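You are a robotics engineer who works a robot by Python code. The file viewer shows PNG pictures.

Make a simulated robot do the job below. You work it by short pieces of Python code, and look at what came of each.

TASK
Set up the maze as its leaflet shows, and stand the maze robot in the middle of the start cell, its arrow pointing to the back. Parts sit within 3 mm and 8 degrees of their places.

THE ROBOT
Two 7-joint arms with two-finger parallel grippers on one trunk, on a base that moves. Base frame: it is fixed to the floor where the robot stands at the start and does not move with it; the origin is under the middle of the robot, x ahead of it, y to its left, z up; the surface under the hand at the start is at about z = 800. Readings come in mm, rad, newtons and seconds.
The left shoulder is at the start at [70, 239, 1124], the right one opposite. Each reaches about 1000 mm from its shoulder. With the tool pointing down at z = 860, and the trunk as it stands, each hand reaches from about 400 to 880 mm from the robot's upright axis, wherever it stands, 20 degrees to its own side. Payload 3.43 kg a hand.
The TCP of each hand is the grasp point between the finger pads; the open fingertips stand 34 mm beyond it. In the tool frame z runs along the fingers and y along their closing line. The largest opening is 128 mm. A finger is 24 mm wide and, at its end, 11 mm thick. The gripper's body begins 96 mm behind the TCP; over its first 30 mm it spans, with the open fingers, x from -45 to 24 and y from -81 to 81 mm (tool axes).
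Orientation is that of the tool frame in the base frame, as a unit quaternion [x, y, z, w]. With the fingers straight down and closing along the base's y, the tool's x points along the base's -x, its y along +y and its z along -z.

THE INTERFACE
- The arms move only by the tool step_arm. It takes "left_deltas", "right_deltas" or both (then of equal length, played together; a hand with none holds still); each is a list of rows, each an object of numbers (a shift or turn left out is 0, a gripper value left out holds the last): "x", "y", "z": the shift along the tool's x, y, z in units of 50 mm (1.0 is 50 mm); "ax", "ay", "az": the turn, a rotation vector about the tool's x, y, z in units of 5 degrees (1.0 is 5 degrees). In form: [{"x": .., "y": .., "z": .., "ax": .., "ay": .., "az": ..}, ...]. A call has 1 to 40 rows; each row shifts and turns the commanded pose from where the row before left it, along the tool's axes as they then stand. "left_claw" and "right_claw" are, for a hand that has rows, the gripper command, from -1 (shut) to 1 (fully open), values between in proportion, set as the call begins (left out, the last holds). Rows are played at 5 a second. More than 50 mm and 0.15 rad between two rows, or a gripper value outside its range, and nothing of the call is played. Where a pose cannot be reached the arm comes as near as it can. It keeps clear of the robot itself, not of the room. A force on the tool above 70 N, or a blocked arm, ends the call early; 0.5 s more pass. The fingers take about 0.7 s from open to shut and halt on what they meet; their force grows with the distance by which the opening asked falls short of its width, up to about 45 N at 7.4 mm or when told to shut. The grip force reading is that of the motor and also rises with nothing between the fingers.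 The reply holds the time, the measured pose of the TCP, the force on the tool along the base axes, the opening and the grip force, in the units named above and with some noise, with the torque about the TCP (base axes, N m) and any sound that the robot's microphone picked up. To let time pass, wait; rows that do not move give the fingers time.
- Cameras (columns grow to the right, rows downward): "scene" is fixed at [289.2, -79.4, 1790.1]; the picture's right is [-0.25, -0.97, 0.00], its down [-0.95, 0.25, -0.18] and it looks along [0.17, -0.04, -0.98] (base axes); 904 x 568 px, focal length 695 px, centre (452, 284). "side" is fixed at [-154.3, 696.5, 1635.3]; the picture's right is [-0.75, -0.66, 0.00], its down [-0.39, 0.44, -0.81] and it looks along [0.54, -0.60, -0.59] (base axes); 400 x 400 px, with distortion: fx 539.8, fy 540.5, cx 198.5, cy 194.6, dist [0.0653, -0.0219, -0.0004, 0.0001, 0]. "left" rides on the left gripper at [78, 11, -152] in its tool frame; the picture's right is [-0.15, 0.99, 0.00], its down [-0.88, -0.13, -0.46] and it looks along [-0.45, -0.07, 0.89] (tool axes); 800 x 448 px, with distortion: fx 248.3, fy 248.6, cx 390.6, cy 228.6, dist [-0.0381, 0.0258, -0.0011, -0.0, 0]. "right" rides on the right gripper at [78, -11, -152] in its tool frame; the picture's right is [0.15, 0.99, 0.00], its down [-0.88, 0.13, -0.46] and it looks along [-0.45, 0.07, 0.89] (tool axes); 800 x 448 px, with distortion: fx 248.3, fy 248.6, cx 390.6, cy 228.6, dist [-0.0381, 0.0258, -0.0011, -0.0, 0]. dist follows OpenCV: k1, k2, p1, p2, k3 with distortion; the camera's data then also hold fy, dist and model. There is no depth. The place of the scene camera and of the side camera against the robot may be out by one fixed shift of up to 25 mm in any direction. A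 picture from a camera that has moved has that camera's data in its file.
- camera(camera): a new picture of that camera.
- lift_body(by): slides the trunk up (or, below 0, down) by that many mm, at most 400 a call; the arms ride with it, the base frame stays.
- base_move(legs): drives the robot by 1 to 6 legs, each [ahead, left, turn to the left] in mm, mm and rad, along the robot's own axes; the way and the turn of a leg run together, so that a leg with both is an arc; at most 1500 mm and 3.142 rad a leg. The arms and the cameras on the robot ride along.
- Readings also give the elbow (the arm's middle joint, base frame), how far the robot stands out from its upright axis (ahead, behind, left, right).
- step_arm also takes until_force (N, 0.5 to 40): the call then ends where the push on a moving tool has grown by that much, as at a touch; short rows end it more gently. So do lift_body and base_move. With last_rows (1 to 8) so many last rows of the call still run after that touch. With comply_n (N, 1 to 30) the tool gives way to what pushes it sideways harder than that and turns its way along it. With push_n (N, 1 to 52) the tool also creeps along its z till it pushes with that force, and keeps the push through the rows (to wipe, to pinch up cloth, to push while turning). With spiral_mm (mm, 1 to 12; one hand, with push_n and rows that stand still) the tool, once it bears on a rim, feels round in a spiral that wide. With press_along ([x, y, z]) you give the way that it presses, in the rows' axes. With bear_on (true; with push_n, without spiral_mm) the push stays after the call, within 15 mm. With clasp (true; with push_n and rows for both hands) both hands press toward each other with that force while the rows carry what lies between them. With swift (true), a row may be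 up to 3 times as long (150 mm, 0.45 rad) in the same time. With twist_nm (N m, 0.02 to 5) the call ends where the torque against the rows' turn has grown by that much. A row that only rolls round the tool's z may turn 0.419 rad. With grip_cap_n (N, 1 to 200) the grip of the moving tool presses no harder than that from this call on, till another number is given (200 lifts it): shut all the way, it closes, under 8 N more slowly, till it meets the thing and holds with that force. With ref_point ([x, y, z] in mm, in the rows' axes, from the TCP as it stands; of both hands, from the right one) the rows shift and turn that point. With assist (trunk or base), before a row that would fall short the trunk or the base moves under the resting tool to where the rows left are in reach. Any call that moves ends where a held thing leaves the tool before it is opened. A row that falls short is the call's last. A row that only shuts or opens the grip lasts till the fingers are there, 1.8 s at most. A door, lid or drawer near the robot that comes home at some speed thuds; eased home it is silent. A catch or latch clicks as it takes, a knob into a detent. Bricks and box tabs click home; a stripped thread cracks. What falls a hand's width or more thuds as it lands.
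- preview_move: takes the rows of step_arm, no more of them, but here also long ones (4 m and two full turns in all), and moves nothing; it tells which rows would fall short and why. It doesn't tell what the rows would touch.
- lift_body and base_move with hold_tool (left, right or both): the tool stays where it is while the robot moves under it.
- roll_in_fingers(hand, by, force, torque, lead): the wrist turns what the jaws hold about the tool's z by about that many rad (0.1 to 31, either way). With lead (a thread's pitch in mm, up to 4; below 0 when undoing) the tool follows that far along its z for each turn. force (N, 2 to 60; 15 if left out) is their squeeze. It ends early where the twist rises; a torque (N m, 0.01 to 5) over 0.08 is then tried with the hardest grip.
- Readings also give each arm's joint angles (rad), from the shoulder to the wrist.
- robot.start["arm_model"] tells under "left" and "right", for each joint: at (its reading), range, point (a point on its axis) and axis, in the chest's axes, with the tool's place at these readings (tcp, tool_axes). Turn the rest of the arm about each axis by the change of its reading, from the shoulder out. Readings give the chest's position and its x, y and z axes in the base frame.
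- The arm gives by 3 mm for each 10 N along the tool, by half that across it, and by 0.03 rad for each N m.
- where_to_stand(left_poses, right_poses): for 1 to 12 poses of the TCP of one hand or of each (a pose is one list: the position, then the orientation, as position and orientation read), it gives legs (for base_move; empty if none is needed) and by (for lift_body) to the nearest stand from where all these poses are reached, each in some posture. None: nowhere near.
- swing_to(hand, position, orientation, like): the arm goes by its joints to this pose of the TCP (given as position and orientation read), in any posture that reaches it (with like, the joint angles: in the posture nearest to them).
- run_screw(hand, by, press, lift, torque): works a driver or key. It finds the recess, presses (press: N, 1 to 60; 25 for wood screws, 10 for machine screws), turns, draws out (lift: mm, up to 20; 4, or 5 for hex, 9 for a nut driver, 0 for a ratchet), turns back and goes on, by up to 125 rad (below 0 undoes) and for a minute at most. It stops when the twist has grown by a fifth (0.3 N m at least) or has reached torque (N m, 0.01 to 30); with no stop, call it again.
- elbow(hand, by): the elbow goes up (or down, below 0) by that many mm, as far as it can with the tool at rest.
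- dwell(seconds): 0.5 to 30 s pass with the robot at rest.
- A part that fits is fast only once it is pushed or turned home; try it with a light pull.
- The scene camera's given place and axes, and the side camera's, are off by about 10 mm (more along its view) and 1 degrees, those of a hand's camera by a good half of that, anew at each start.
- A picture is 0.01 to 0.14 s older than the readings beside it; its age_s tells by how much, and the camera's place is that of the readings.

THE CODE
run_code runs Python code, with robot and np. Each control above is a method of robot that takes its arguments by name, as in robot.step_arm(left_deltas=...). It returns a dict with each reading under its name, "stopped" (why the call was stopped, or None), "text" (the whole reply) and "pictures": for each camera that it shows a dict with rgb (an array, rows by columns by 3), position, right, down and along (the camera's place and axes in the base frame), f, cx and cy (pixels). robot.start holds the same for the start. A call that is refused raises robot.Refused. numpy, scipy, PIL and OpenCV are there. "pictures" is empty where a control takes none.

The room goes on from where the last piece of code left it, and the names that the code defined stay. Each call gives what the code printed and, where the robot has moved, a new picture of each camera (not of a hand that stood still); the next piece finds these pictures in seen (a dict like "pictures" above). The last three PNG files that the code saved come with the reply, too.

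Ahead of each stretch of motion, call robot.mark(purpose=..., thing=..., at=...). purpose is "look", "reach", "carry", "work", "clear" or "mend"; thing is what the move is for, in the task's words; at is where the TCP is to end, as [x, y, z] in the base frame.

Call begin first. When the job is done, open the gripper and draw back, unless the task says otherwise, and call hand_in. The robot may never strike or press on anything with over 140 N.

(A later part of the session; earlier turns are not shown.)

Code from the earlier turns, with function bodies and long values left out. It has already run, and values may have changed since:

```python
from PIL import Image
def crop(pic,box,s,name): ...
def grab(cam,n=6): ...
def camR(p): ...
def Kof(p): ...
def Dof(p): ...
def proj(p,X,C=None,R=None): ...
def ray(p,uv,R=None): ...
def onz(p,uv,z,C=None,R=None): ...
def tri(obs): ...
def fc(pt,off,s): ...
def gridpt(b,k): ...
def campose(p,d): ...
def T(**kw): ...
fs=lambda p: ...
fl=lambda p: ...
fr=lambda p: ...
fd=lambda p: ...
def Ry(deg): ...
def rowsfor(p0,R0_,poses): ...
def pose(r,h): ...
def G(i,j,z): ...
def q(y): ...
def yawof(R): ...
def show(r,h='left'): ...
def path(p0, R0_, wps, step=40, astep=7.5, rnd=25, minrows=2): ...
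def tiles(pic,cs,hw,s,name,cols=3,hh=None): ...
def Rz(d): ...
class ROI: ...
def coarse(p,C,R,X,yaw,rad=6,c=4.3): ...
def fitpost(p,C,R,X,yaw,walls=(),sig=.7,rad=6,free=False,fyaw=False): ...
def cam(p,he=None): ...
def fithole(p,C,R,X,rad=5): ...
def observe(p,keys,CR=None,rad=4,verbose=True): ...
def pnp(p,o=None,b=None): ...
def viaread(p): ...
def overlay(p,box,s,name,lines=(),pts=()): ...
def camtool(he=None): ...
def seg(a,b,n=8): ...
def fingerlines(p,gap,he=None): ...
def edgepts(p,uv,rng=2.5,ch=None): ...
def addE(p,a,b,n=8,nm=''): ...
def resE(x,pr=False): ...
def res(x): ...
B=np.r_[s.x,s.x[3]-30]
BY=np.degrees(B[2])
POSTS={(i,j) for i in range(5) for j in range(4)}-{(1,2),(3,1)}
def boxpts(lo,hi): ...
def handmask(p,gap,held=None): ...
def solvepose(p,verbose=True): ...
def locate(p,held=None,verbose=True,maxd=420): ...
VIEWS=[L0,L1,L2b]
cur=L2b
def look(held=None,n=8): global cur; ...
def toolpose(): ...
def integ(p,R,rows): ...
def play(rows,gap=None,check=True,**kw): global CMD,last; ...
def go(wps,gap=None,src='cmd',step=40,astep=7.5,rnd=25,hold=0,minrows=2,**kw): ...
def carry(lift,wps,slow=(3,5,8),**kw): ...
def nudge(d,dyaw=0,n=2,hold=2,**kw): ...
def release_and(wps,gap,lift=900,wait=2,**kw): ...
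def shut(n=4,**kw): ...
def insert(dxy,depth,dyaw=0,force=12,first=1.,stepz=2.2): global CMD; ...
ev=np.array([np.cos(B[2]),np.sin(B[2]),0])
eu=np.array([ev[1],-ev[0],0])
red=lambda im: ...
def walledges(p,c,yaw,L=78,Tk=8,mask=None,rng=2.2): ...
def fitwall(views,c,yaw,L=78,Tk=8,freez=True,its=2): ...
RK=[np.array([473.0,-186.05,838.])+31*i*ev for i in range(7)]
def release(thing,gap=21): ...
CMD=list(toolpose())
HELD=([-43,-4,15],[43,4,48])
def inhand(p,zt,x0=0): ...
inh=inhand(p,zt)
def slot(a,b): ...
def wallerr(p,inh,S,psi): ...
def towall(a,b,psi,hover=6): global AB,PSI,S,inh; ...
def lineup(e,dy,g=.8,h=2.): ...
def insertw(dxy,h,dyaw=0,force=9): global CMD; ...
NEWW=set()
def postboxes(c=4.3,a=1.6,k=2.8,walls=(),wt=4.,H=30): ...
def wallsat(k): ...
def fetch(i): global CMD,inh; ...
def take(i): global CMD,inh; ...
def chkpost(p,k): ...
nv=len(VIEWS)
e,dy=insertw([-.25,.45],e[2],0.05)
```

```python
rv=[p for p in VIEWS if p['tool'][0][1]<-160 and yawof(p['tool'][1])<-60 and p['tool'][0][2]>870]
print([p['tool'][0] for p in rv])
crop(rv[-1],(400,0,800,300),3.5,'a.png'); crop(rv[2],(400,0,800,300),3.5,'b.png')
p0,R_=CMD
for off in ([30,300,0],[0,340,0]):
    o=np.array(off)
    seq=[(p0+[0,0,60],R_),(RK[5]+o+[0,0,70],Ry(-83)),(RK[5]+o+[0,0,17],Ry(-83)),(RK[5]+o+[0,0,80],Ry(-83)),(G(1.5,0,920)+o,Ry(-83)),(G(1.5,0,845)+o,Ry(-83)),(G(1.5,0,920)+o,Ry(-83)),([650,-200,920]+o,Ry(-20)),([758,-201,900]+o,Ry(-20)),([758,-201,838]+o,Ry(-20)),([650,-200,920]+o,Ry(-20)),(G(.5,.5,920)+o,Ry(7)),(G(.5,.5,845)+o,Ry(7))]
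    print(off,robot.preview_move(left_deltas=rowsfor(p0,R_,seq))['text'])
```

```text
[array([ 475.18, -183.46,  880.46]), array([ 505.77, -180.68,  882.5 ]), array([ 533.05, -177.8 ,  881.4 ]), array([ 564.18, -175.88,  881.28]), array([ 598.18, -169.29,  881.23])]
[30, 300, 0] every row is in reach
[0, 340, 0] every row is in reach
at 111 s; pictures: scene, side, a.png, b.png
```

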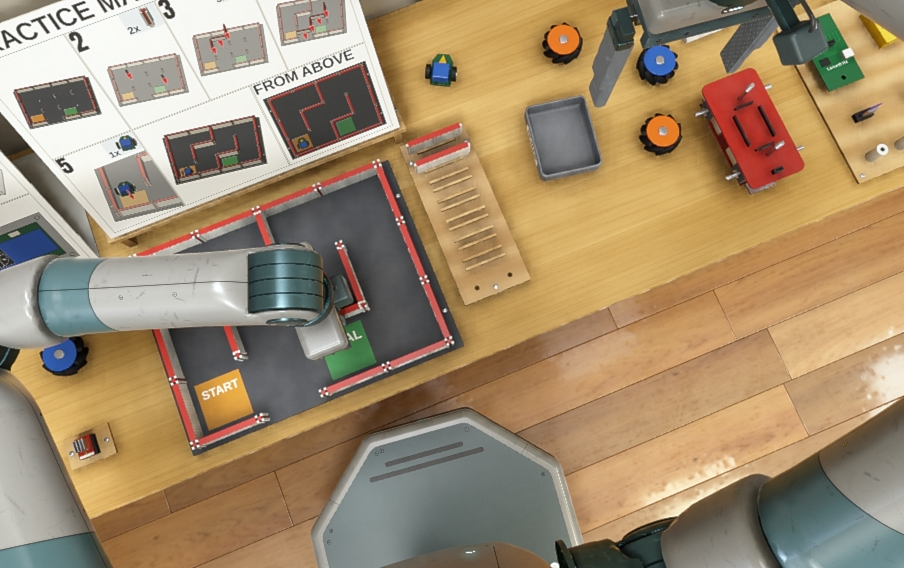

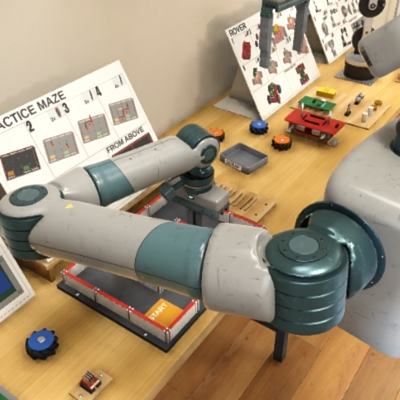

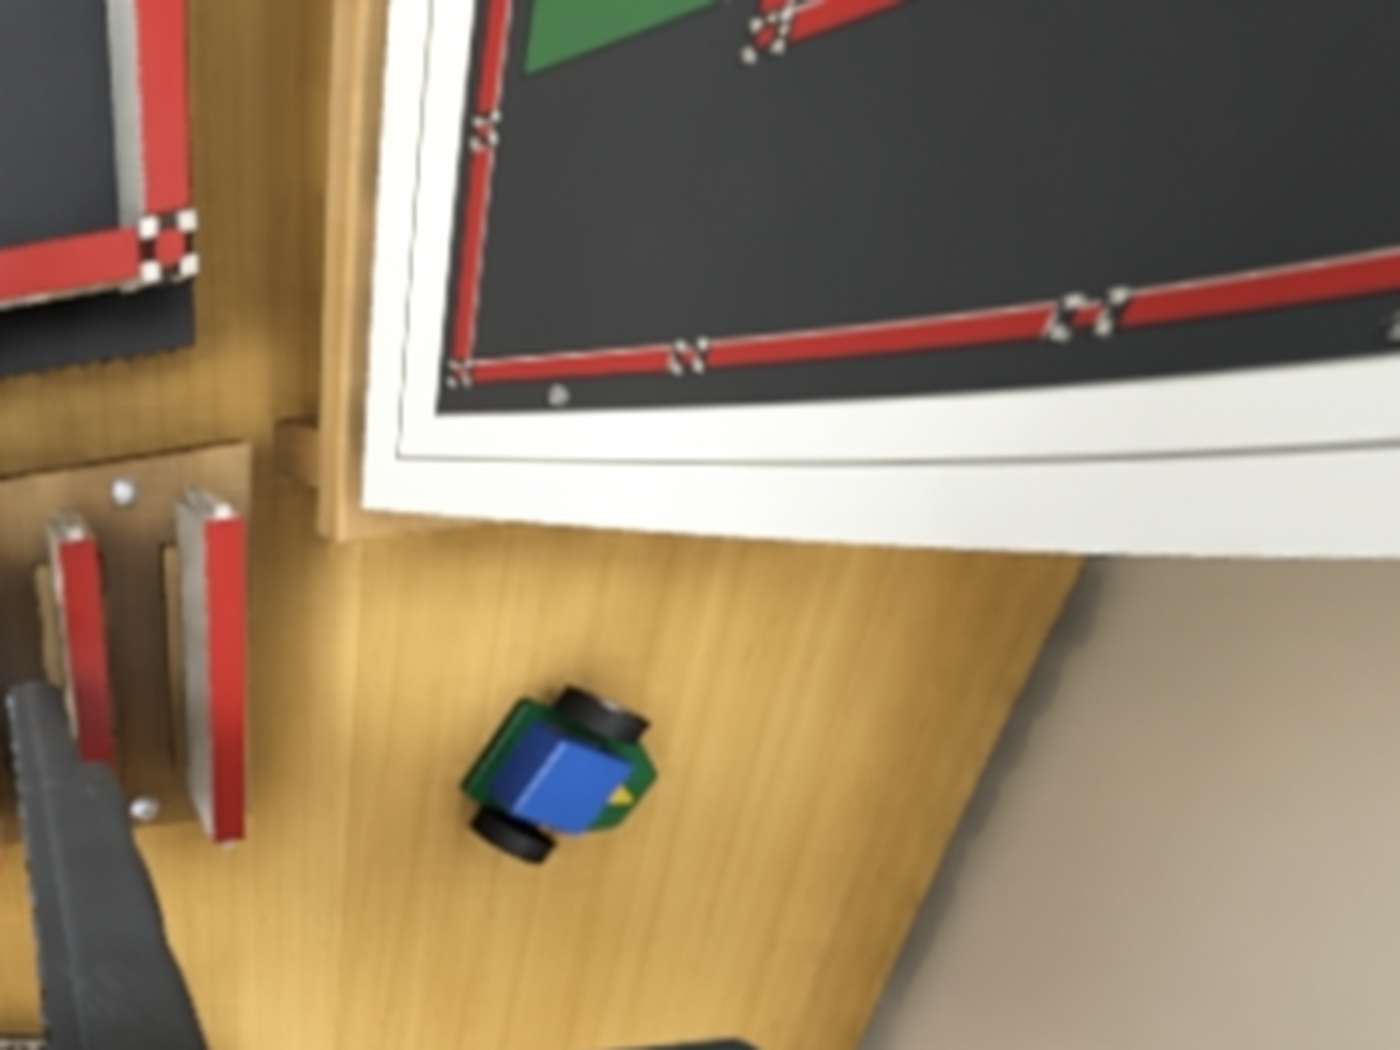

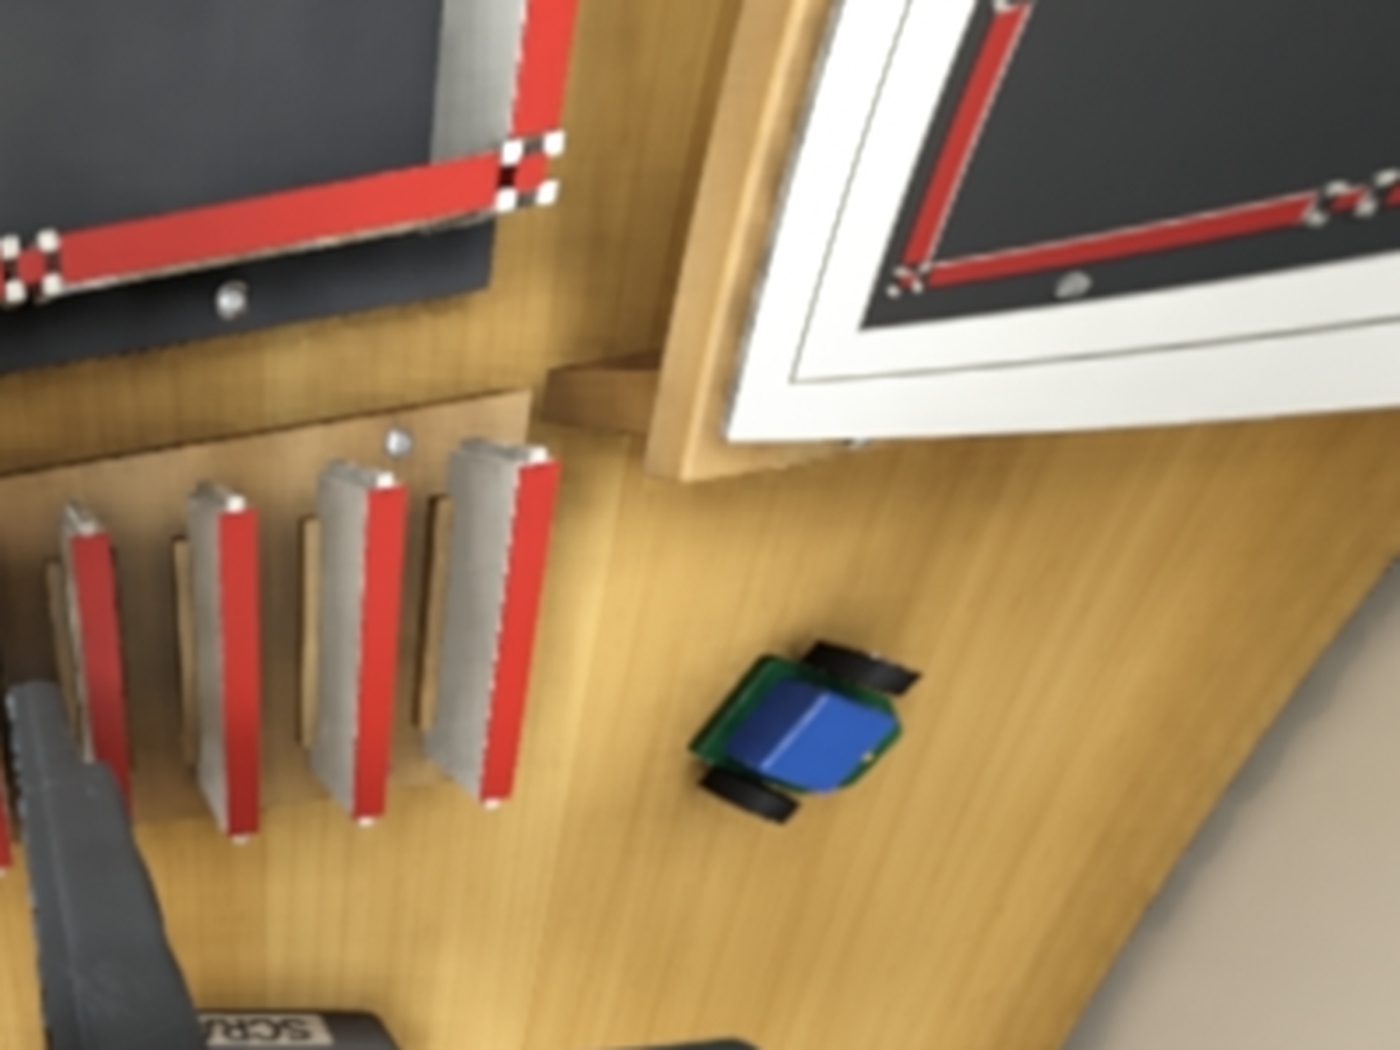

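```python
def tri2(pairs): return tri([(p['CR'][0],ray(p,u,p['CR'][1])[0]) for p,u in pairs])
def uvz(X): d=X-np.r_[B[:2],0]; return np.array([d@eu,d@ev,X[2]])
f_=lambda u: fc(u,(400,0),3.5)
for nm,a,b in [('ledge',(340,540),(688,482)),('sheet corner',(364,508),(727,441)),('post40',(460,374),(906,280)),('post41',(688,356),(1352,198))]:
    X,e=tri2([(rv[-1],f_(a)),(rv[2],f_(b))]); print(nm,X,uvz(X),np.round(e,1))
print(uvz(RK[6]),uvz(np.array([758,-201,820])))
```

```text
ledge [ 671.23 -126.05  854.72] [234.77 162.15 854.72] [0.4 0.4]
sheet corner [ 673.41 -119.22  857.88] [228.26 165.14 857.88] [0. 0.]
post40 [678.87 -96.47 872.59] [206.33 173.33 872.59] [0.1 0.1]
post41 [693.42 -94.43 900.89] [206.08 188.02 900.89] [0. 0.]
[270.2  144.09 838.  ] [319.72 239.15 820.  ]
at 111 s; pictures: none, as the robot has not moved
```

```python
fetch(6)
e,dy=towall((2,0),(2,1),BY)
if np.hypot(*e[:2])>.8: e,dy=lineup(e,dy,g=.75)
crop(cur,(355,130,415,190),10,'a.png')
```

```text
t 111.4 pos [441.9  36.2 854. ] yaw -83.19 tilt [ 0.25 -0.07] F [0.2, -0.1, -0.2] T [0.0, 0.02, -0.01] gap 20.6 grip 0.1 stop None
   q [1.478, 0.394, -1.571, 2.18, 1.473, -1.588, 0.335] elbow [477.9, 373.9, 1088.3] chest [4.5, -1.4, 1126.2] base [-1.7, -0.6, -0.002]
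   cmd [442.92  37.14 855.42] yaw -83.09 est [443.72  37.44 854.62]
tool [443.    36.66 854.69] yaw -83.09 tilt [ 0.3 -0.1] vs reading [ 1.1   0.46  0.69 -0.03 -0.04  0.12] n 6 err [0.09 0.25 0.08 0.27 0.08 0.12]
t 114.4 pos [ 656.3 -164.6  882.3] yaw -83.19 tilt [0. 0.] F [-0.6, 0.4, 1.0] T [0.01, 0.0, 0.01] gap 20.6 grip 0.0 stop None
   q [1.545, -0.175, -1.536, 0.983, 1.524, -1.587, -0.295] elbow [485.2, 134.2, 1113.6] chest [5.2, -1.9, 1125.3] base [-1.7, -0.6, -0.002]
   cmd [ 657.62 -163.41  881.  ] yaw -83.01 est [ 657.4  -164.14  882.99]
tool [ 657.71 -163.82  881.95] yaw -83.14 tilt [0.05 0.08] vs reading [ 1.41  0.78 -0.35  0.   -0.01  0.04] n 3 err [0.01 0.   0.02]
[ 657.6  -162.92  838.     96.87   78.32    8.13] {'e-': 3, 's+': 14, 's-': 14, 'e+': 3} 0.582669775380224 [ 0.85 -0.05 43.96]
t 115.7 pos [ 655.4 -162.9  853.8] yaw -83.19 tilt [0. 0.] F [0.9, 0.5, 1.0] T [-0.01, 0.01, -0.01] gap 20.6 grip 0.1 stop None
   q [1.503, -0.175, -1.55, 0.979, 1.494, -1.557, -0.298] elbow [484.2, 132.9, 1099.6] chest [5.3, -1.8, 1125.2] base [-1.7, -0.6, -0.002]
   cmd [ 657.62 -163.05  855.  ] yaw -83.06 est [ 656.81 -162.12  853.45]
tool [ 657.51 -163.1   853.64] yaw -83.13 tilt [0.05 0.03] vs reading [ 2.11 -0.2  -0.16  0.   -0.02  0.05] n 3 err [0.02 0.02 0.02]
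[ 657.44 -162.94  838.     96.94   78.34    8.09] {'e-': 3, 's+': 14, 's-': 14, 'e+': 3} 0.7618300345863425 [ 0.16 -0.07 15.64]
t 116.8 pos [ 655.6 -163.3  853.6] yaw -83.19 tilt [-0.01  0.16] F [-0.3, 0.1, 0.4] T [0.01, 0.0, 0.03] gap 6.6 grip 44.9 stop None
   q [1.504, -0.175, -1.55, 0.981, 1.496, -1.559, -0.297] elbow [484.2, 132.9, 1099.6] chest [5.3, -1.8, 1125.2] base [-1.7, -0.6, -0.002]
   cmd [ 657.62 -163.05  855.  ] yaw -83.06 est [ 657.71 -163.5   853.44]
tool [ 657.09 -162.7   854.31] yaw -83.15 tilt [0.01 0.14] vs reading [1.49 0.6  0.71 0.01 0.01 0.02] n 3 err [0.03 0.08 0.05]
in hand: xc -0.44 (far 1.73) y@25 -0.26 slope -0.16 deg width 8.27 zt 16.31
t 121.1 pos [388.6  75.8 889.5] yaw 7.00 tilt [0. 0.] F [0.9, -0.1, -0.3] T [0.0, -0.02, -0.03] gap 6.6 grip 45.2 stop None
   q [1.536, 0.471, -1.529, 2.382, 1.564, -1.611, 2.033] elbow [463.4, 405.8, 1113.0] chest [3.3, -1.4, 1126.0] base [-1.7, -0.6, -0.002]
   cmd [391.92  76.49 890.39] yaw 6.99 est [390.09  76.4  890.21]
tool [389.44  75.44 890.33] yaw 7.03 tilt [-0.01  0.05] vs reading [ 0.84 -0.36  0.83  0.05 -0.02  0.04] n 7 err [0.09 0.14 0.08 0.17 0.08 0.03 0.16]
in hand: xc -0.44 (far 1.70) y@25 -0.41 slope -0.40 deg width 8.35 zt 16.31
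wall foot - slot [-2.46 -1.15  5.93] (along, across) [ 2.59 -0.85] dyaw 0.04
t 122.0 pos [390.9  76.7 885.7] yaw 7.00 tilt [0. 0.] F [0.1, 0.1, 0.3] T [0.0, 0.02, 0.0] gap 6.6 grip 45.1 stop None
   q [1.529, 0.476, -1.536, 2.377, 1.552, -1.609, 2.021] elbow [465.1, 406.2, 1110.6] chest [3.3, -1.4, 1126.0] base [-1.7, -0.6, -0.002]
   cmd [393.77  77.35 886.46] yaw 6.97 est [391.74  76.34 886.53]
tool [392.03  76.81 885.88] yaw 7.01 tilt [-0.01  0.03] vs reading [ 1.13  0.11  0.18  0.02 -0.02  0.04] n 7 err [0.07 0.12 0.07 0.15 0.07 0.07 0.16]
wall foot - slot [0.13 0.2  1.49] (along, across) [-0.15  0.18] dyaw 0.02
at 122 s; pictures: scene, left, side, a.png
```

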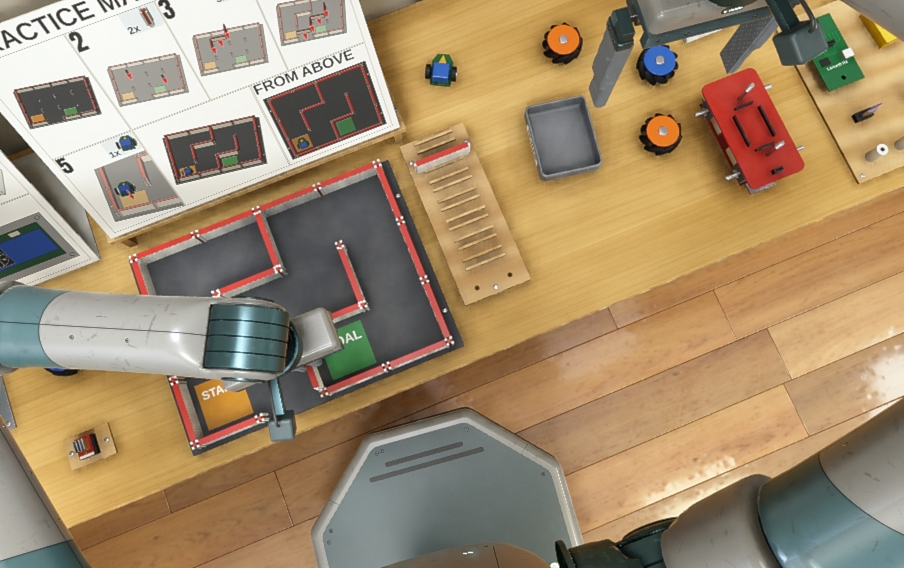

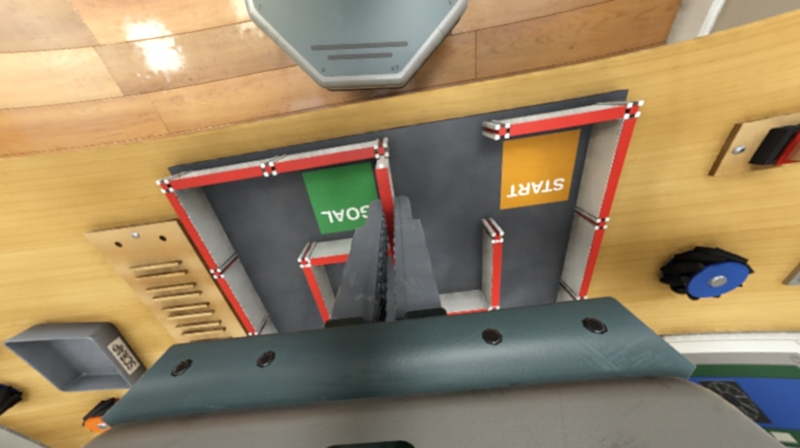

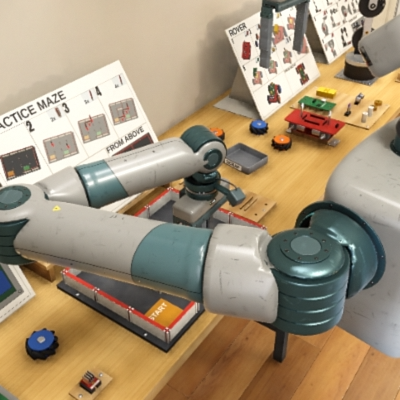

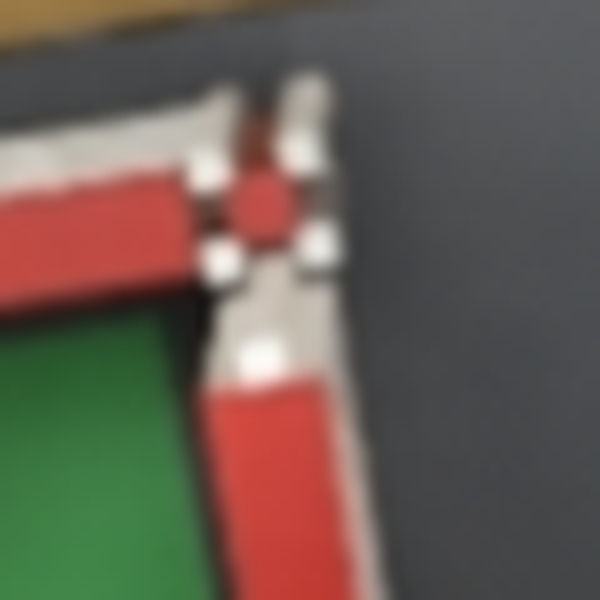

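```python
inh[1]=-.22
e,dy=insertw([-.1,-.2],e[2],0)
crop(cur,(355,130,415,190),10,'a.png')
R1=grab('right',4); Image.fromarray(R1['rgb']).save('b.png')
```

```text
t 125.2 pos [392.2  75.8 854.7] yaw 7.00 tilt [0. 0.] F [-0.8, 1.7, -0.3] T [0.02, 0.01, -0.01] gap 6.6 grip 44.6 stop stopped in row 13 (left hand): the force on the tool changed by as much as was asked; the commanded pose now lies on the row's line, as far along as the tool got
   q [1.47, 0.476, -1.581, 2.368, 1.464, -1.595, 2.012] elbow [463.1, 406.9, 1086.6] chest [3.3, -1.2, 1125.8] base [-1.7, -0.6, -0.002]
   >> stopped in row 13 (left hand): the force on the tool changed by as much as was asked; the commanded pose now lies on the row's line, as far along as the tool got
   cmd [393.67  77.15 846.97] yaw 6.97 est [393.33  75.91 854.88]
tool [392.5   75.88 853.51] yaw 6.95 tilt [-0.05  0.07] vs reading [ 0.3   0.08 -1.19  0.06  0.05  0.01] n 7 err [0.14 0.24 0.09 0.2  0.06 0.1  0.39]
in hand: xc -0.42 (far 1.72) y@25 -0.31 slope -0.24 deg width 8.32 zt 16.31
wall foot - slot [  0.54  -0.51 -30.89] (along, across) [-0.48 -0.58] dyaw -0.04
at 125 s; pictures: scene, left, side, a.png, b.png
```

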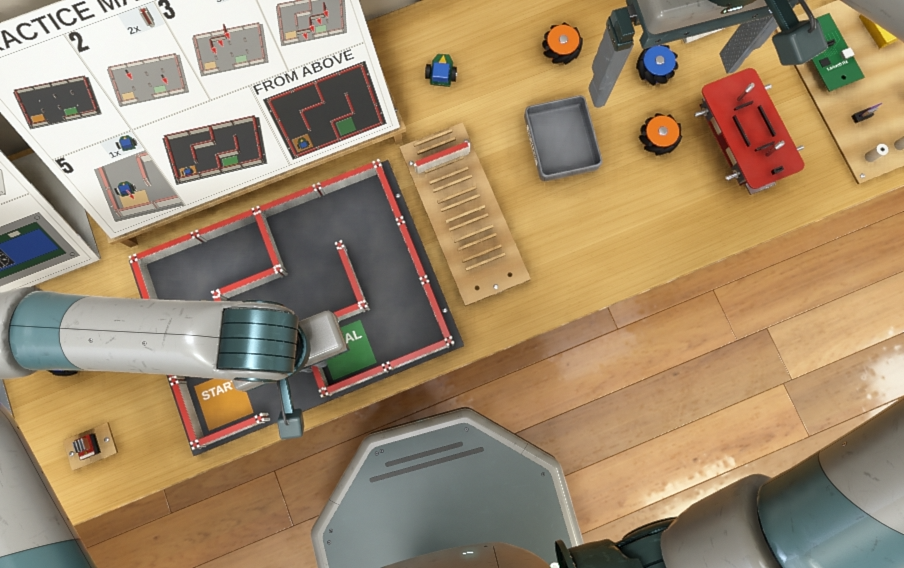

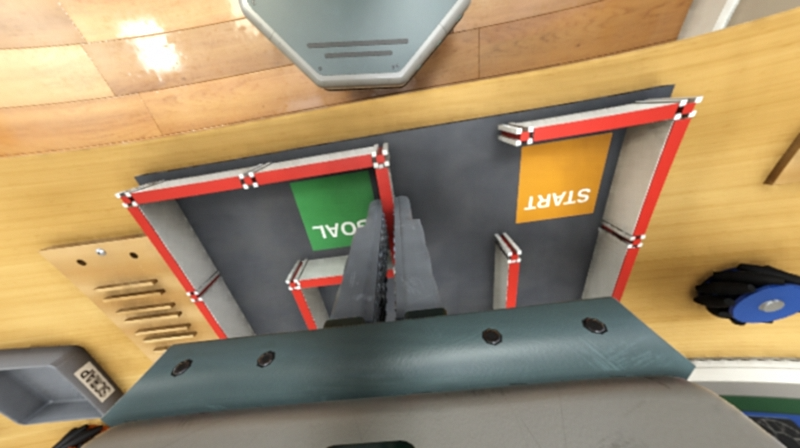

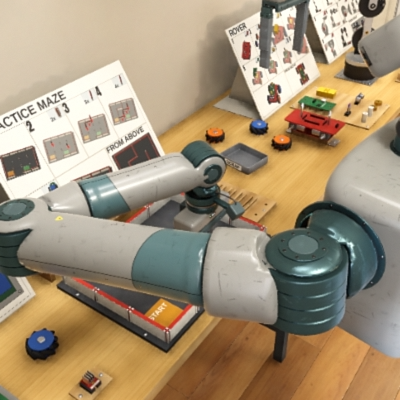

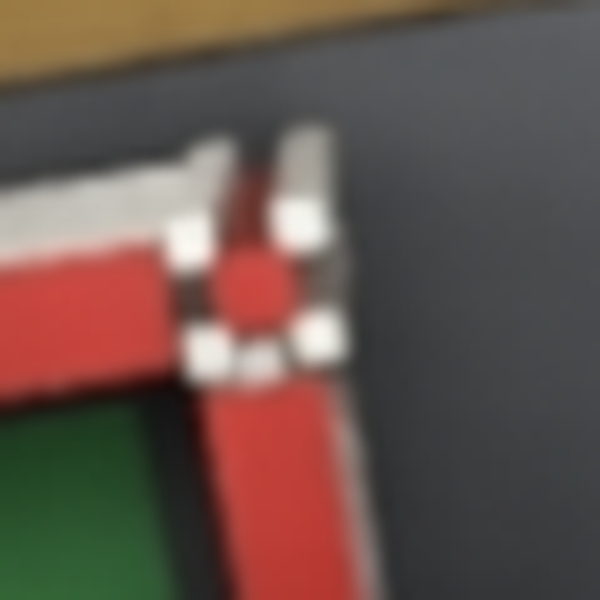

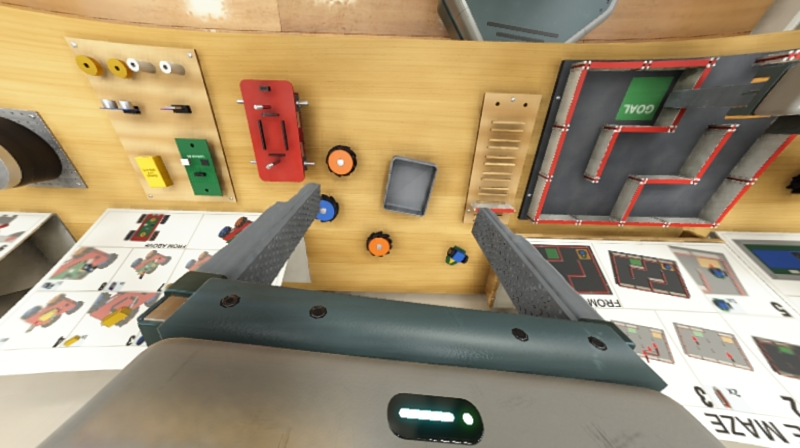

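```python
NEWW.add(AB); release('wall'); p=look(HELD); CMD=list(toolpose())
W=RK[5]
robot.mark(purpose='reach',thing='last wall',at=[float(W[0]),float(W[1]),855])
p0,R_=CMD
r=play(rowsfor(p0,R_,path(p0,R_,[([p0[0],p0[1],912],R_),([500,100,920],Ry(-45))],40,7.5,18)))
last=robot.base_move(legs=[[-20,-320,0]]); show(last); print(last['text'][-330:])
p=grab('left',8); p['rd']={k:v for k,v in last.items() if k!='pictures'}
C,R=cam(viaread(p)); overlay(p,(0,0,800,448),2,'a.png',[],[proj(p,gridpt(B,k),C,R) for k in POSTS if k[0]>=3])
```

```text
t 126.0 pos [392.4  75.5 854.5] yaw 7.00 tilt [-0.12  0.11] F [-0.6, -0.4, 0.0] T [0.0, 0.01, 0.01] gap 20.8 grip 0.1 stop None
   q [1.47, 0.475, -1.583, 2.367, 1.464, -1.595, 2.011] elbow [464.0, 405.4, 1084.2] chest [3.2, -1.4, 1126.0] base [-1.7, -0.6, -0.002]
   cmd [392.5   75.88 853.51] yaw 6.95 est [392.7   75.58 853.31]
tool [392.64  75.51 853.31] yaw 6.94 tilt [-0.13  0.12] vs reading [ 0.24  0.01 -1.19  0.04  0.04  0.01] n 7 err [0.05 0.12 0.13 0.29 0.05 0.08 0.29]
t 128.7 pos [498.7 101.3 919.9] yaw -45.03 tilt [ 0.19 -0.45] F [-0.6, -0.5, 0.4] T [0.0, -0.03, 0.03] gap 20.8 grip 0.1 stop None
   q [1.555, 0.557, -1.463, 2.096, 1.604, -1.656, 0.752] elbow [453.0, 440.1, 1126.2] chest [3.4, -1.2, 1126.0] base [-1.7, -0.6, -0.002]
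   cmd [500. 100. 920.] yaw -45.00 est [498.94 101.31 918.71]
t 131.0 pos [ 479.3 -220.5  920.3] yaw -44.92 tilt [ 0.19 -0.45] F [0.6, 0.8, 0.0] T [-0.04, 0.02, 0.01] gap 20.8 grip 0.1 stop None
   q [1.555, 0.557, -1.463, 2.094, 1.606, -1.658, 0.752] elbow [427.8, 112.9, 1125.8] chest [-17.1, -324.5, 1125.0] base [-20.4, -325.2, -0.001]
, 0.532, 1.728, 2.29, -1.426, 0.496]
right_elbow: [206.9, -845.7, 1410.8]
trunk travel left (down, up): [-607.0, 333.0]
robot x, y, heading: [-20.4, -325.2, -0.001]
stands out: [594.0, 299.0, 509.0, 606.0]
chest position: [-17.1, -324.5, 1125.0]
chest axes: [[1.0, -0.0014, -0.0036], [0.0014, 1.0, -0.0007], [0.0036, 0.0006, 1.0]]
at 131 s; pictures: scene, right, left, side, a.png
```

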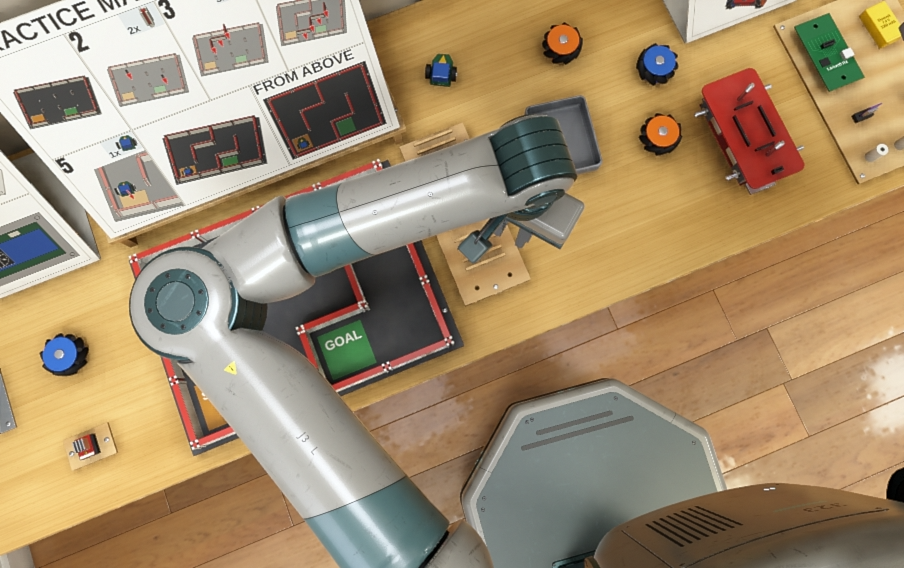

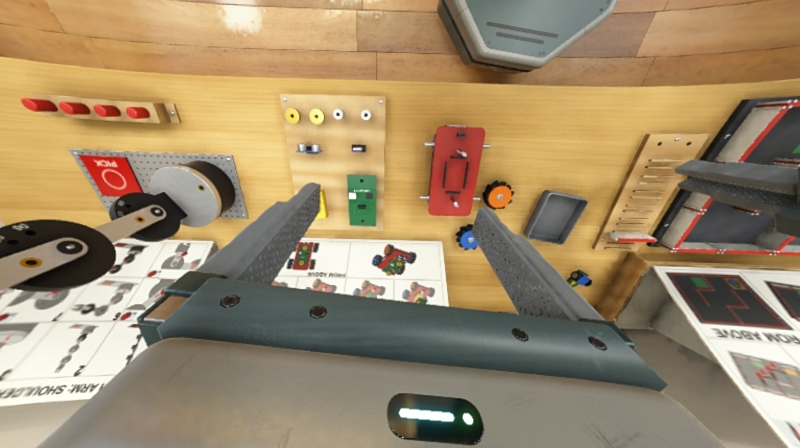

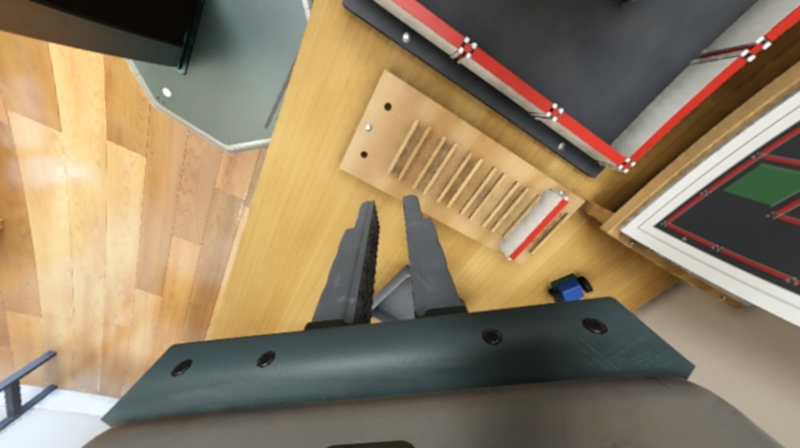

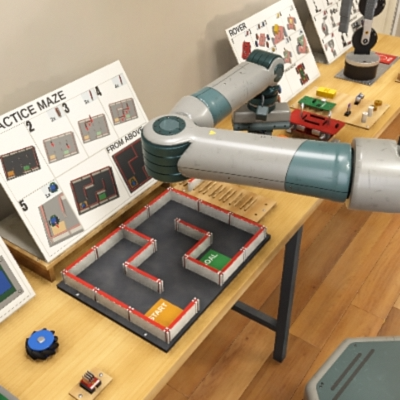

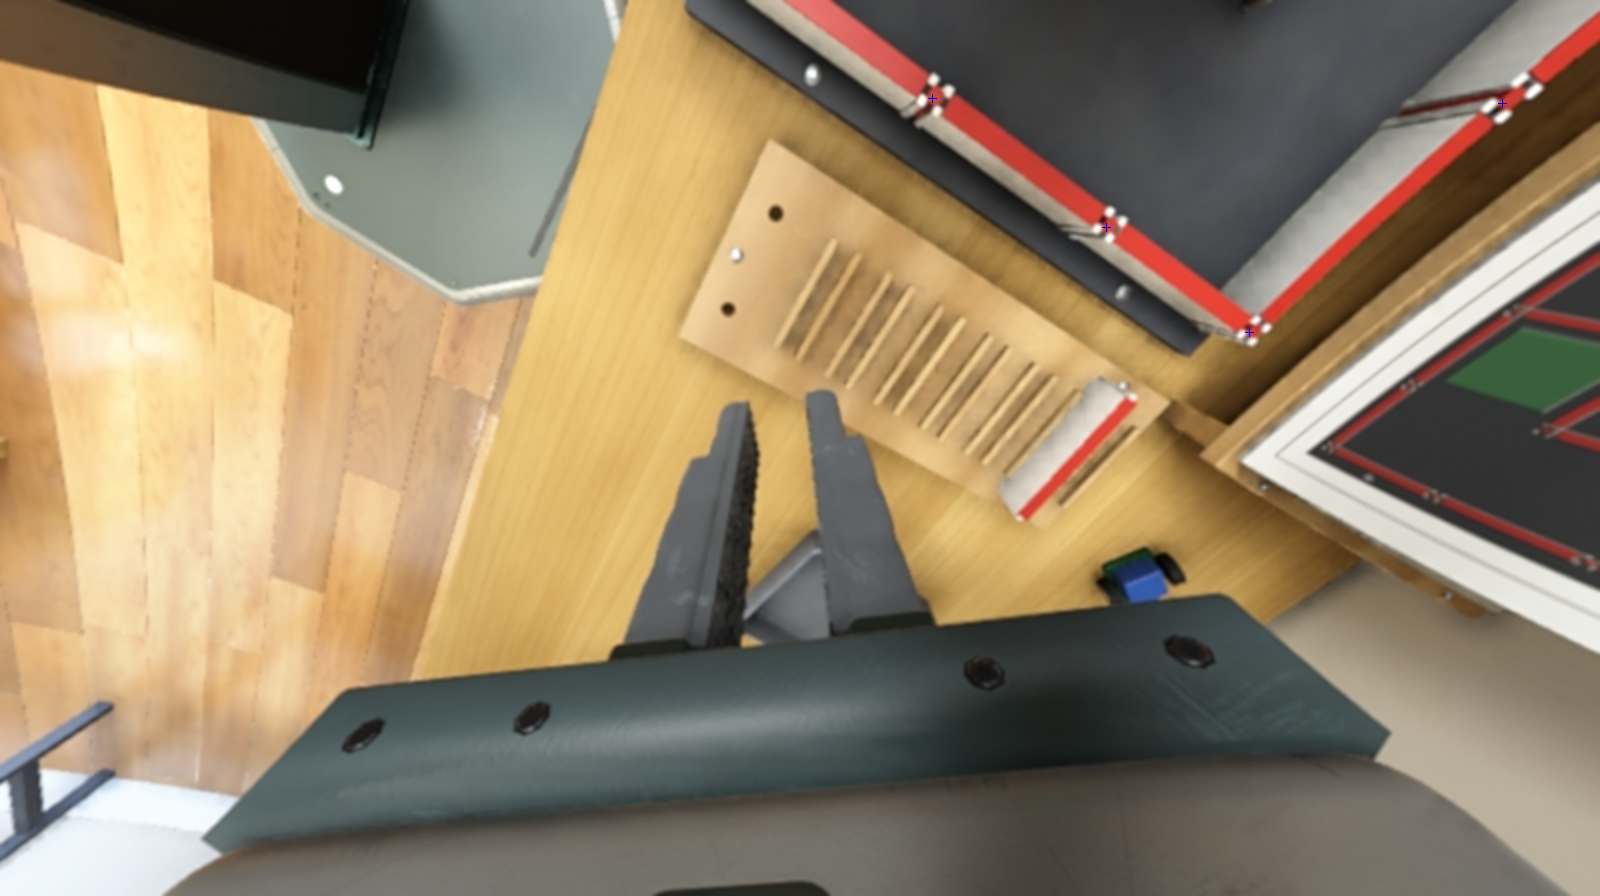

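```python
p=look(); CMD=[toolpose()[0],Ry(-44.92)]
Mr=Ry(BY-90)
r=go([([W[0],W[1],908],Mr),([W[0],W[1],881],Mr)],rnd=18,hold=2)
take(5)
```

```text
tool [ 479.35 -221.6   919.96] yaw -44.98 tilt [ 0.08 -0.44] vs reading [ 0.05 -1.1  -0.34 -0.04  0.08 -0.01] n 4 err [0.07 0.03 0.11 0.08]
t 133.0 pos [ 627.2 -171.5  879.7] yaw -83.10 tilt [-0.06 -0.41] F [0.0, 0.4, 0.3] T [0.01, -0.01, 0.01] gap 20.8 grip 0.0 stop None
   q [1.494, 0.548, -1.484, 1.613, 1.508, -1.613, -0.389] elbow [429.3, 108.9, 1107.0] chest [-16.0, -324.9, 1130.9] base [-20.4, -325.4, -0.001]
   cmd [ 626.85 -167.19  881.  ] yaw -83.01 est [ 627.25 -172.6   879.36]
tool [ 629.57 -170.2   880.28] yaw -83.07 tilt [-0.12 -0.4 ] vs reading [2.37 1.3  0.58 0.01 0.01 0.05] n 3 err [0.02 0.06 0.05]
[ 626.81 -166.7   838.     96.97   78.27    7.84] {'e-': 3, 's+': 14, 's-': 14, 'e+': 3} 0.52324179835697 [ 4.09 -2.19 42.26]
t 134.3 pos [ 623.8 -166.8  854.6] yaw -83.11 tilt [0.08 0.09] F [-0.5, 1.0, 0.1] T [0.0, 0.0, -0.01] gap 20.8 grip 0.0 stop None
   q [1.459, 0.555, -1.499, 1.625, 1.471, -1.588, -0.384] elbow [425.8, 111.0, 1092.2] chest [-16.0, -325.0, 1130.8] base [-20.4, -325.4, -0.001]
   cmd [ 627.23 -167.23  855.  ] yaw -83.06 est [ 626.17 -165.5   855.18]
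tool [ 625.55 -166.33  854.91] yaw -83.06 tilt [0.03 0.12] vs reading [1.75 0.47 0.31 0.   0.02 0.06] n 3 err [0.03 0.03 0.02]
[ 626.7  -166.84  838.     96.88   78.42    7.82] {'e-': 3, 's+': 14, 's-': 14, 'e+': 3} 0.8647891514137178 [-0.68  1.06 16.91]
t 135.4 pos [ 624.  -166.9  854.8] yaw -83.19 tilt [0.48 0.19] F [1.8, -0.1, 0.0] T [0.02, -0.07, 0.02] gap 6.9 grip 45.5 stop None
   q [1.457, 0.559, -1.499, 1.634, 1.464, -1.583, -0.379] elbow [425.3, 112.3, 1094.3] chest [-15.8, -325.0, 1130.8] base [-20.4, -325.4, -0.001]
   cmd [ 627.23 -167.23  855.  ] yaw -83.06 est [ 625.75 -166.43  855.11]
tool [ 625.76 -166.4   854.86] yaw -83.05 tilt [0.55 0.16] vs reading [ 1.76  0.5   0.06  0.   -0.02  0.09] n 3 err [0.01 0.06 0.05]
in hand: xc -0.68 (far 1.71) y@25 -0.08 slope 0.20 deg width 7.92 zt 16.86
at 135 s; pictures: scene, left, side
```

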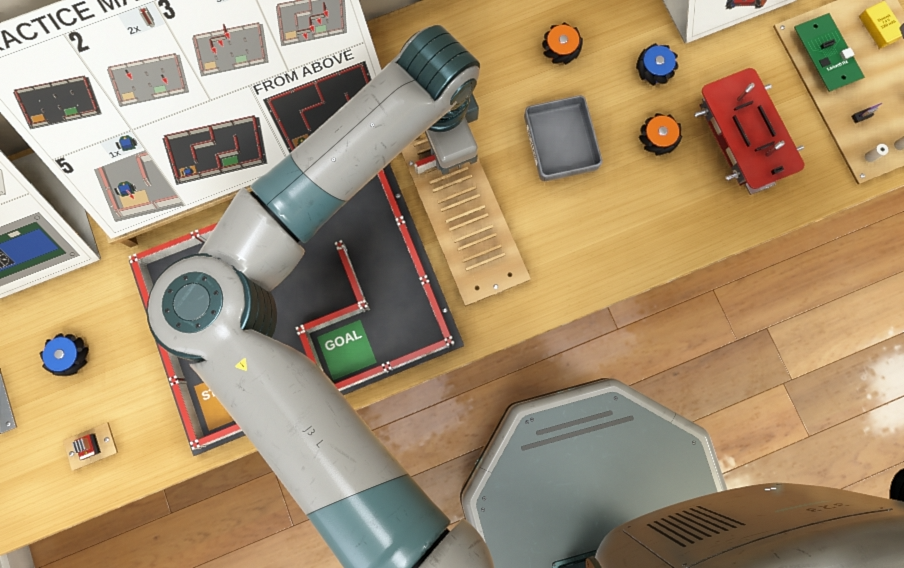

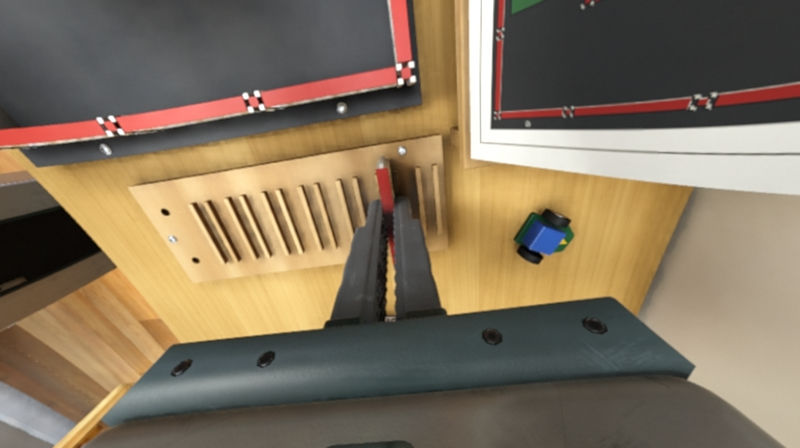

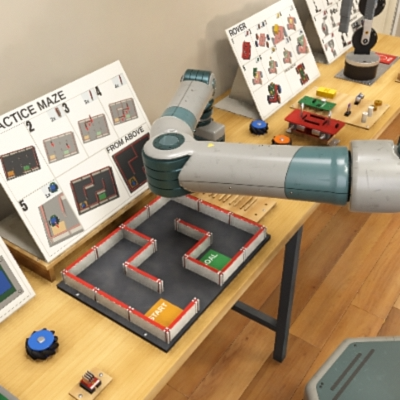

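```python
e,dy=towall((1,0),(2,0),BY-90,hover=8)
if np.hypot(*e[:2])>.8: e,dy=lineup(e,dy,g=.75,h=2.5)
crop(cur,(355,130,415,190),10,'a.png')
```

```text
t 140.1 pos [339.8 117.5 888.9] yaw -83.19 tilt [0.16 0.01] F [0.2, -0.1, -0.8] T [-0.01, -0.01, -0.03] gap 6.9 grip 44.9 stop None
   q [1.395, 1.567, -1.412, 2.395, 1.553, -1.555, -0.621] elbow [84.4, 342.6, 1127.8] chest [-17.8, -324.5, 1131.2] base [-20.4, -325.4, -0.001]
   cmd [342.24 116.16 892.95] yaw -83.01 est [341.56 118.   888.96]
tool [340.54 117.83 889.72] yaw -83.10 tilt [0.24 0.04] vs reading [ 0.74  0.33  0.82  0.05 -0.03  0.03] n 5 err [0.03 0.03 0.12 0.06 0.02]
in hand: xc -0.63 (far 1.44) y@25 -0.17 slope 0.03 deg width 8.06 zt 16.86
wall foot - slot [-1.6   1.74  4.77] (along, across) [ 1.92 -1.37] dyaw -0.09
t 140.9 pos [339.9 114.6 889.1] yaw -83.19 tilt [0.16 0.01] F [-0.1, 0.2, -0.9] T [0.0, 0.03, -0.01] gap 6.9 grip 44.8 stop None
   q [1.393, 1.56, -1.41, 2.393, 1.552, -1.555, -0.616] elbow [85.5, 343.6, 1129.7] chest [-17.9, -324.5, 1131.2] base [-20.4, -325.4, -0.001]
   cmd [343.44 114.86 890.68] yaw -82.96 est [340.64 114.93 889.92]
tool [342.   115.84 889.29] yaw -83.11 tilt [0.21 0.07] vs reading [2.1  1.24 0.19 0.08 0.01 0.05] n 5 err [0.11 0.07 0.11 0.07 0.02]
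wall foot - slot [-0.16 -0.23  4.34] (along, across) [-0.21 -0.18] dyaw -0.10
at 141 s; pictures: scene, left, side, a.png
```

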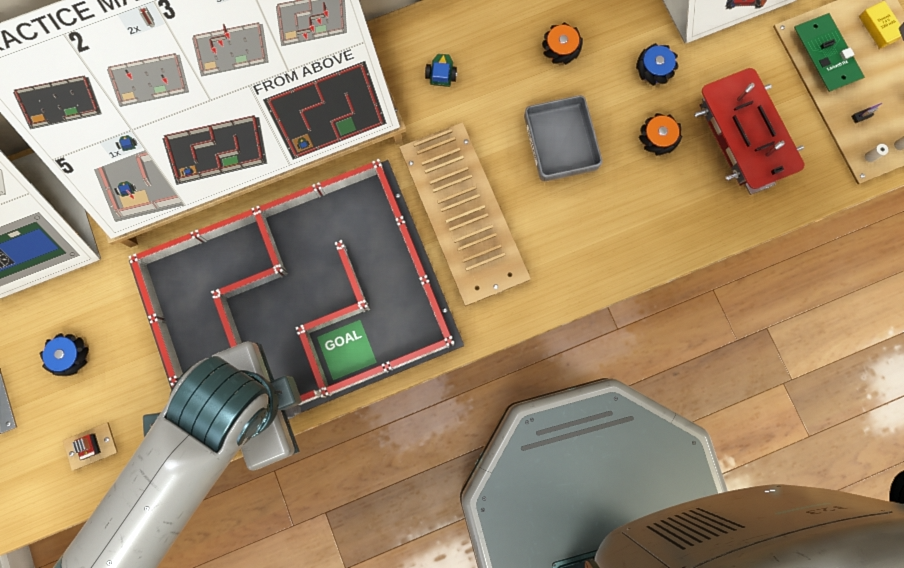

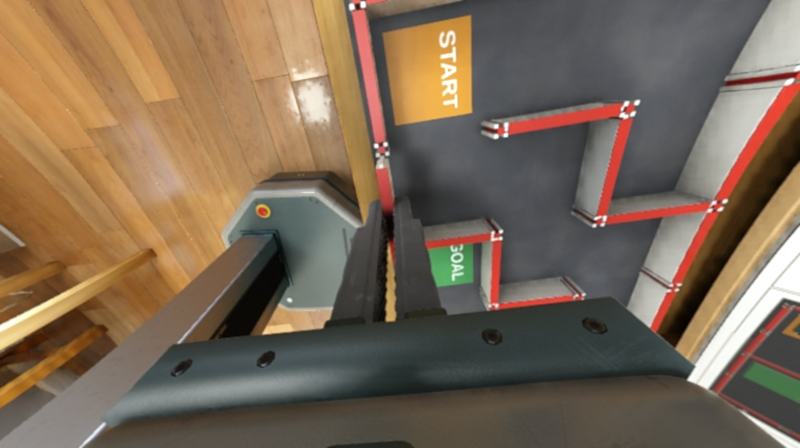

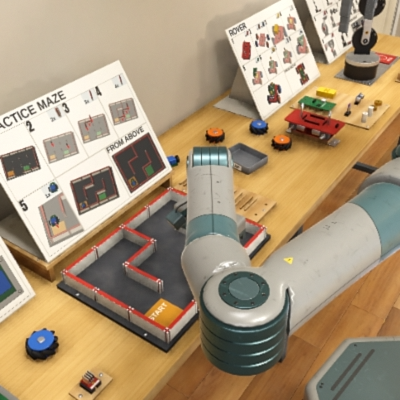

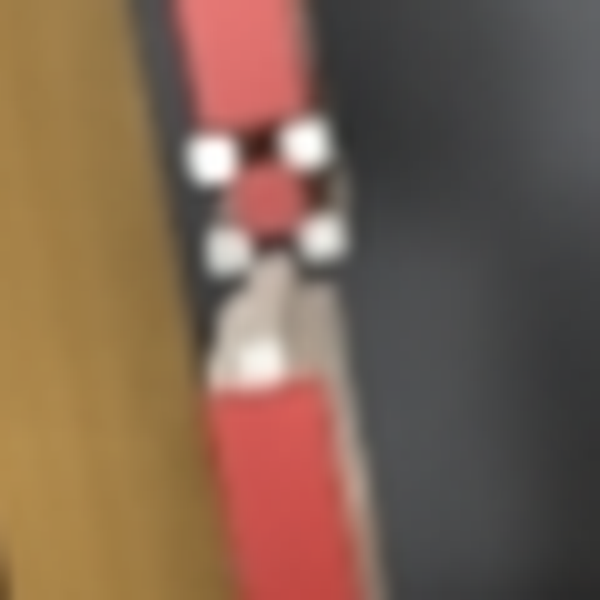

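```python
e,dy=insertw([.1,.15],e[2],0)
crop(cur,(355,130,415,190),10,'a.png')
bv=[p for p in VIEWS if p['tool'][0][0]>590 and p['tool'][0][1]<-150]
print([p['tool'][0] for p in bv])
cs=[proj(p,np.array([758,-201,812.]),*p['CR'])[0].round().astype(int) for p in bv]; print(cs)
i=4; crop(bv[i],(cs[i][0]-40,cs[i][1]-40,cs[i][0]+40,cs[i][1]+40),14,'b.png')
i=1; crop(bv[i],(cs[i][0]-40,cs[i][1]-40,cs[i][0]+40,cs[i][1]+40),14,'c.png')
```

```text
t 144.1 pos [342.2 115.2 854. ] yaw -83.19 tilt [-0.01  0.16] F [-1.5, 2.2, 0.3] T [0.08, 0.0, 0.0] gap 6.9 grip 45.4 stop stopped in row 13 (left hand): the force on the tool changed by as much as was asked; the commanded pose now lies on the row's line, as far along as the tool got
   q [1.321, 1.552, -1.454, 2.386, 1.466, -1.482, -0.611] elbow [89.9, 342.6, 1125.1] chest [-18.0, -324.3, 1131.1] base [-20.4, -325.4, -0.001]
   >> stopped in row 13 (left hand): the force on the tool changed by as much as was asked; the commanded pose now lies on the row's line, as far along as the tool got
   cmd [343.54 115.01 848.34] yaw -82.96 est [344.3  116.44 854.19]
tool [342.38 115.85 855.1 ] yaw -83.13 tilt [0.12 0.15] vs reading [ 0.18  0.65  1.1   0.   -0.01  0.05] n 4 err [0.02 0.03 0.03 0.04]
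in hand: xc -0.59 (far 1.27) y@25 -0.20 slope -0.25 deg width 8.31 zt 16.86
wall foot - slot [  0.15  -0.15 -29.85] (along, across) [-0.17  0.13] dyaw -0.12
[array([ 598.18, -169.29,  881.23]), array([ 597.46, -170.76,  855.7 ]), array([ 595.79, -170.75,  855.32]), array([ 657.71, -163.82,  881.95]), array([ 657.51, -163.1 ,  853.64]), array([ 657.09, -162.7 ,  854.31]), array([ 629.57, -170.2 ,  880.28]), array([ 625.55, -166.33,  854.91]), array([ 625.76, -166.4 ,  854.86])]
[array([557, 223]), array([575, 232]), array([577, 233]), array([494, 229]), array([506, 244]), array([506, 244]), array([526, 222]), array([543, 239]), array([541, 239])]
at 144 s; pictures: scene, left, side, a.png, b.png, c.png
```

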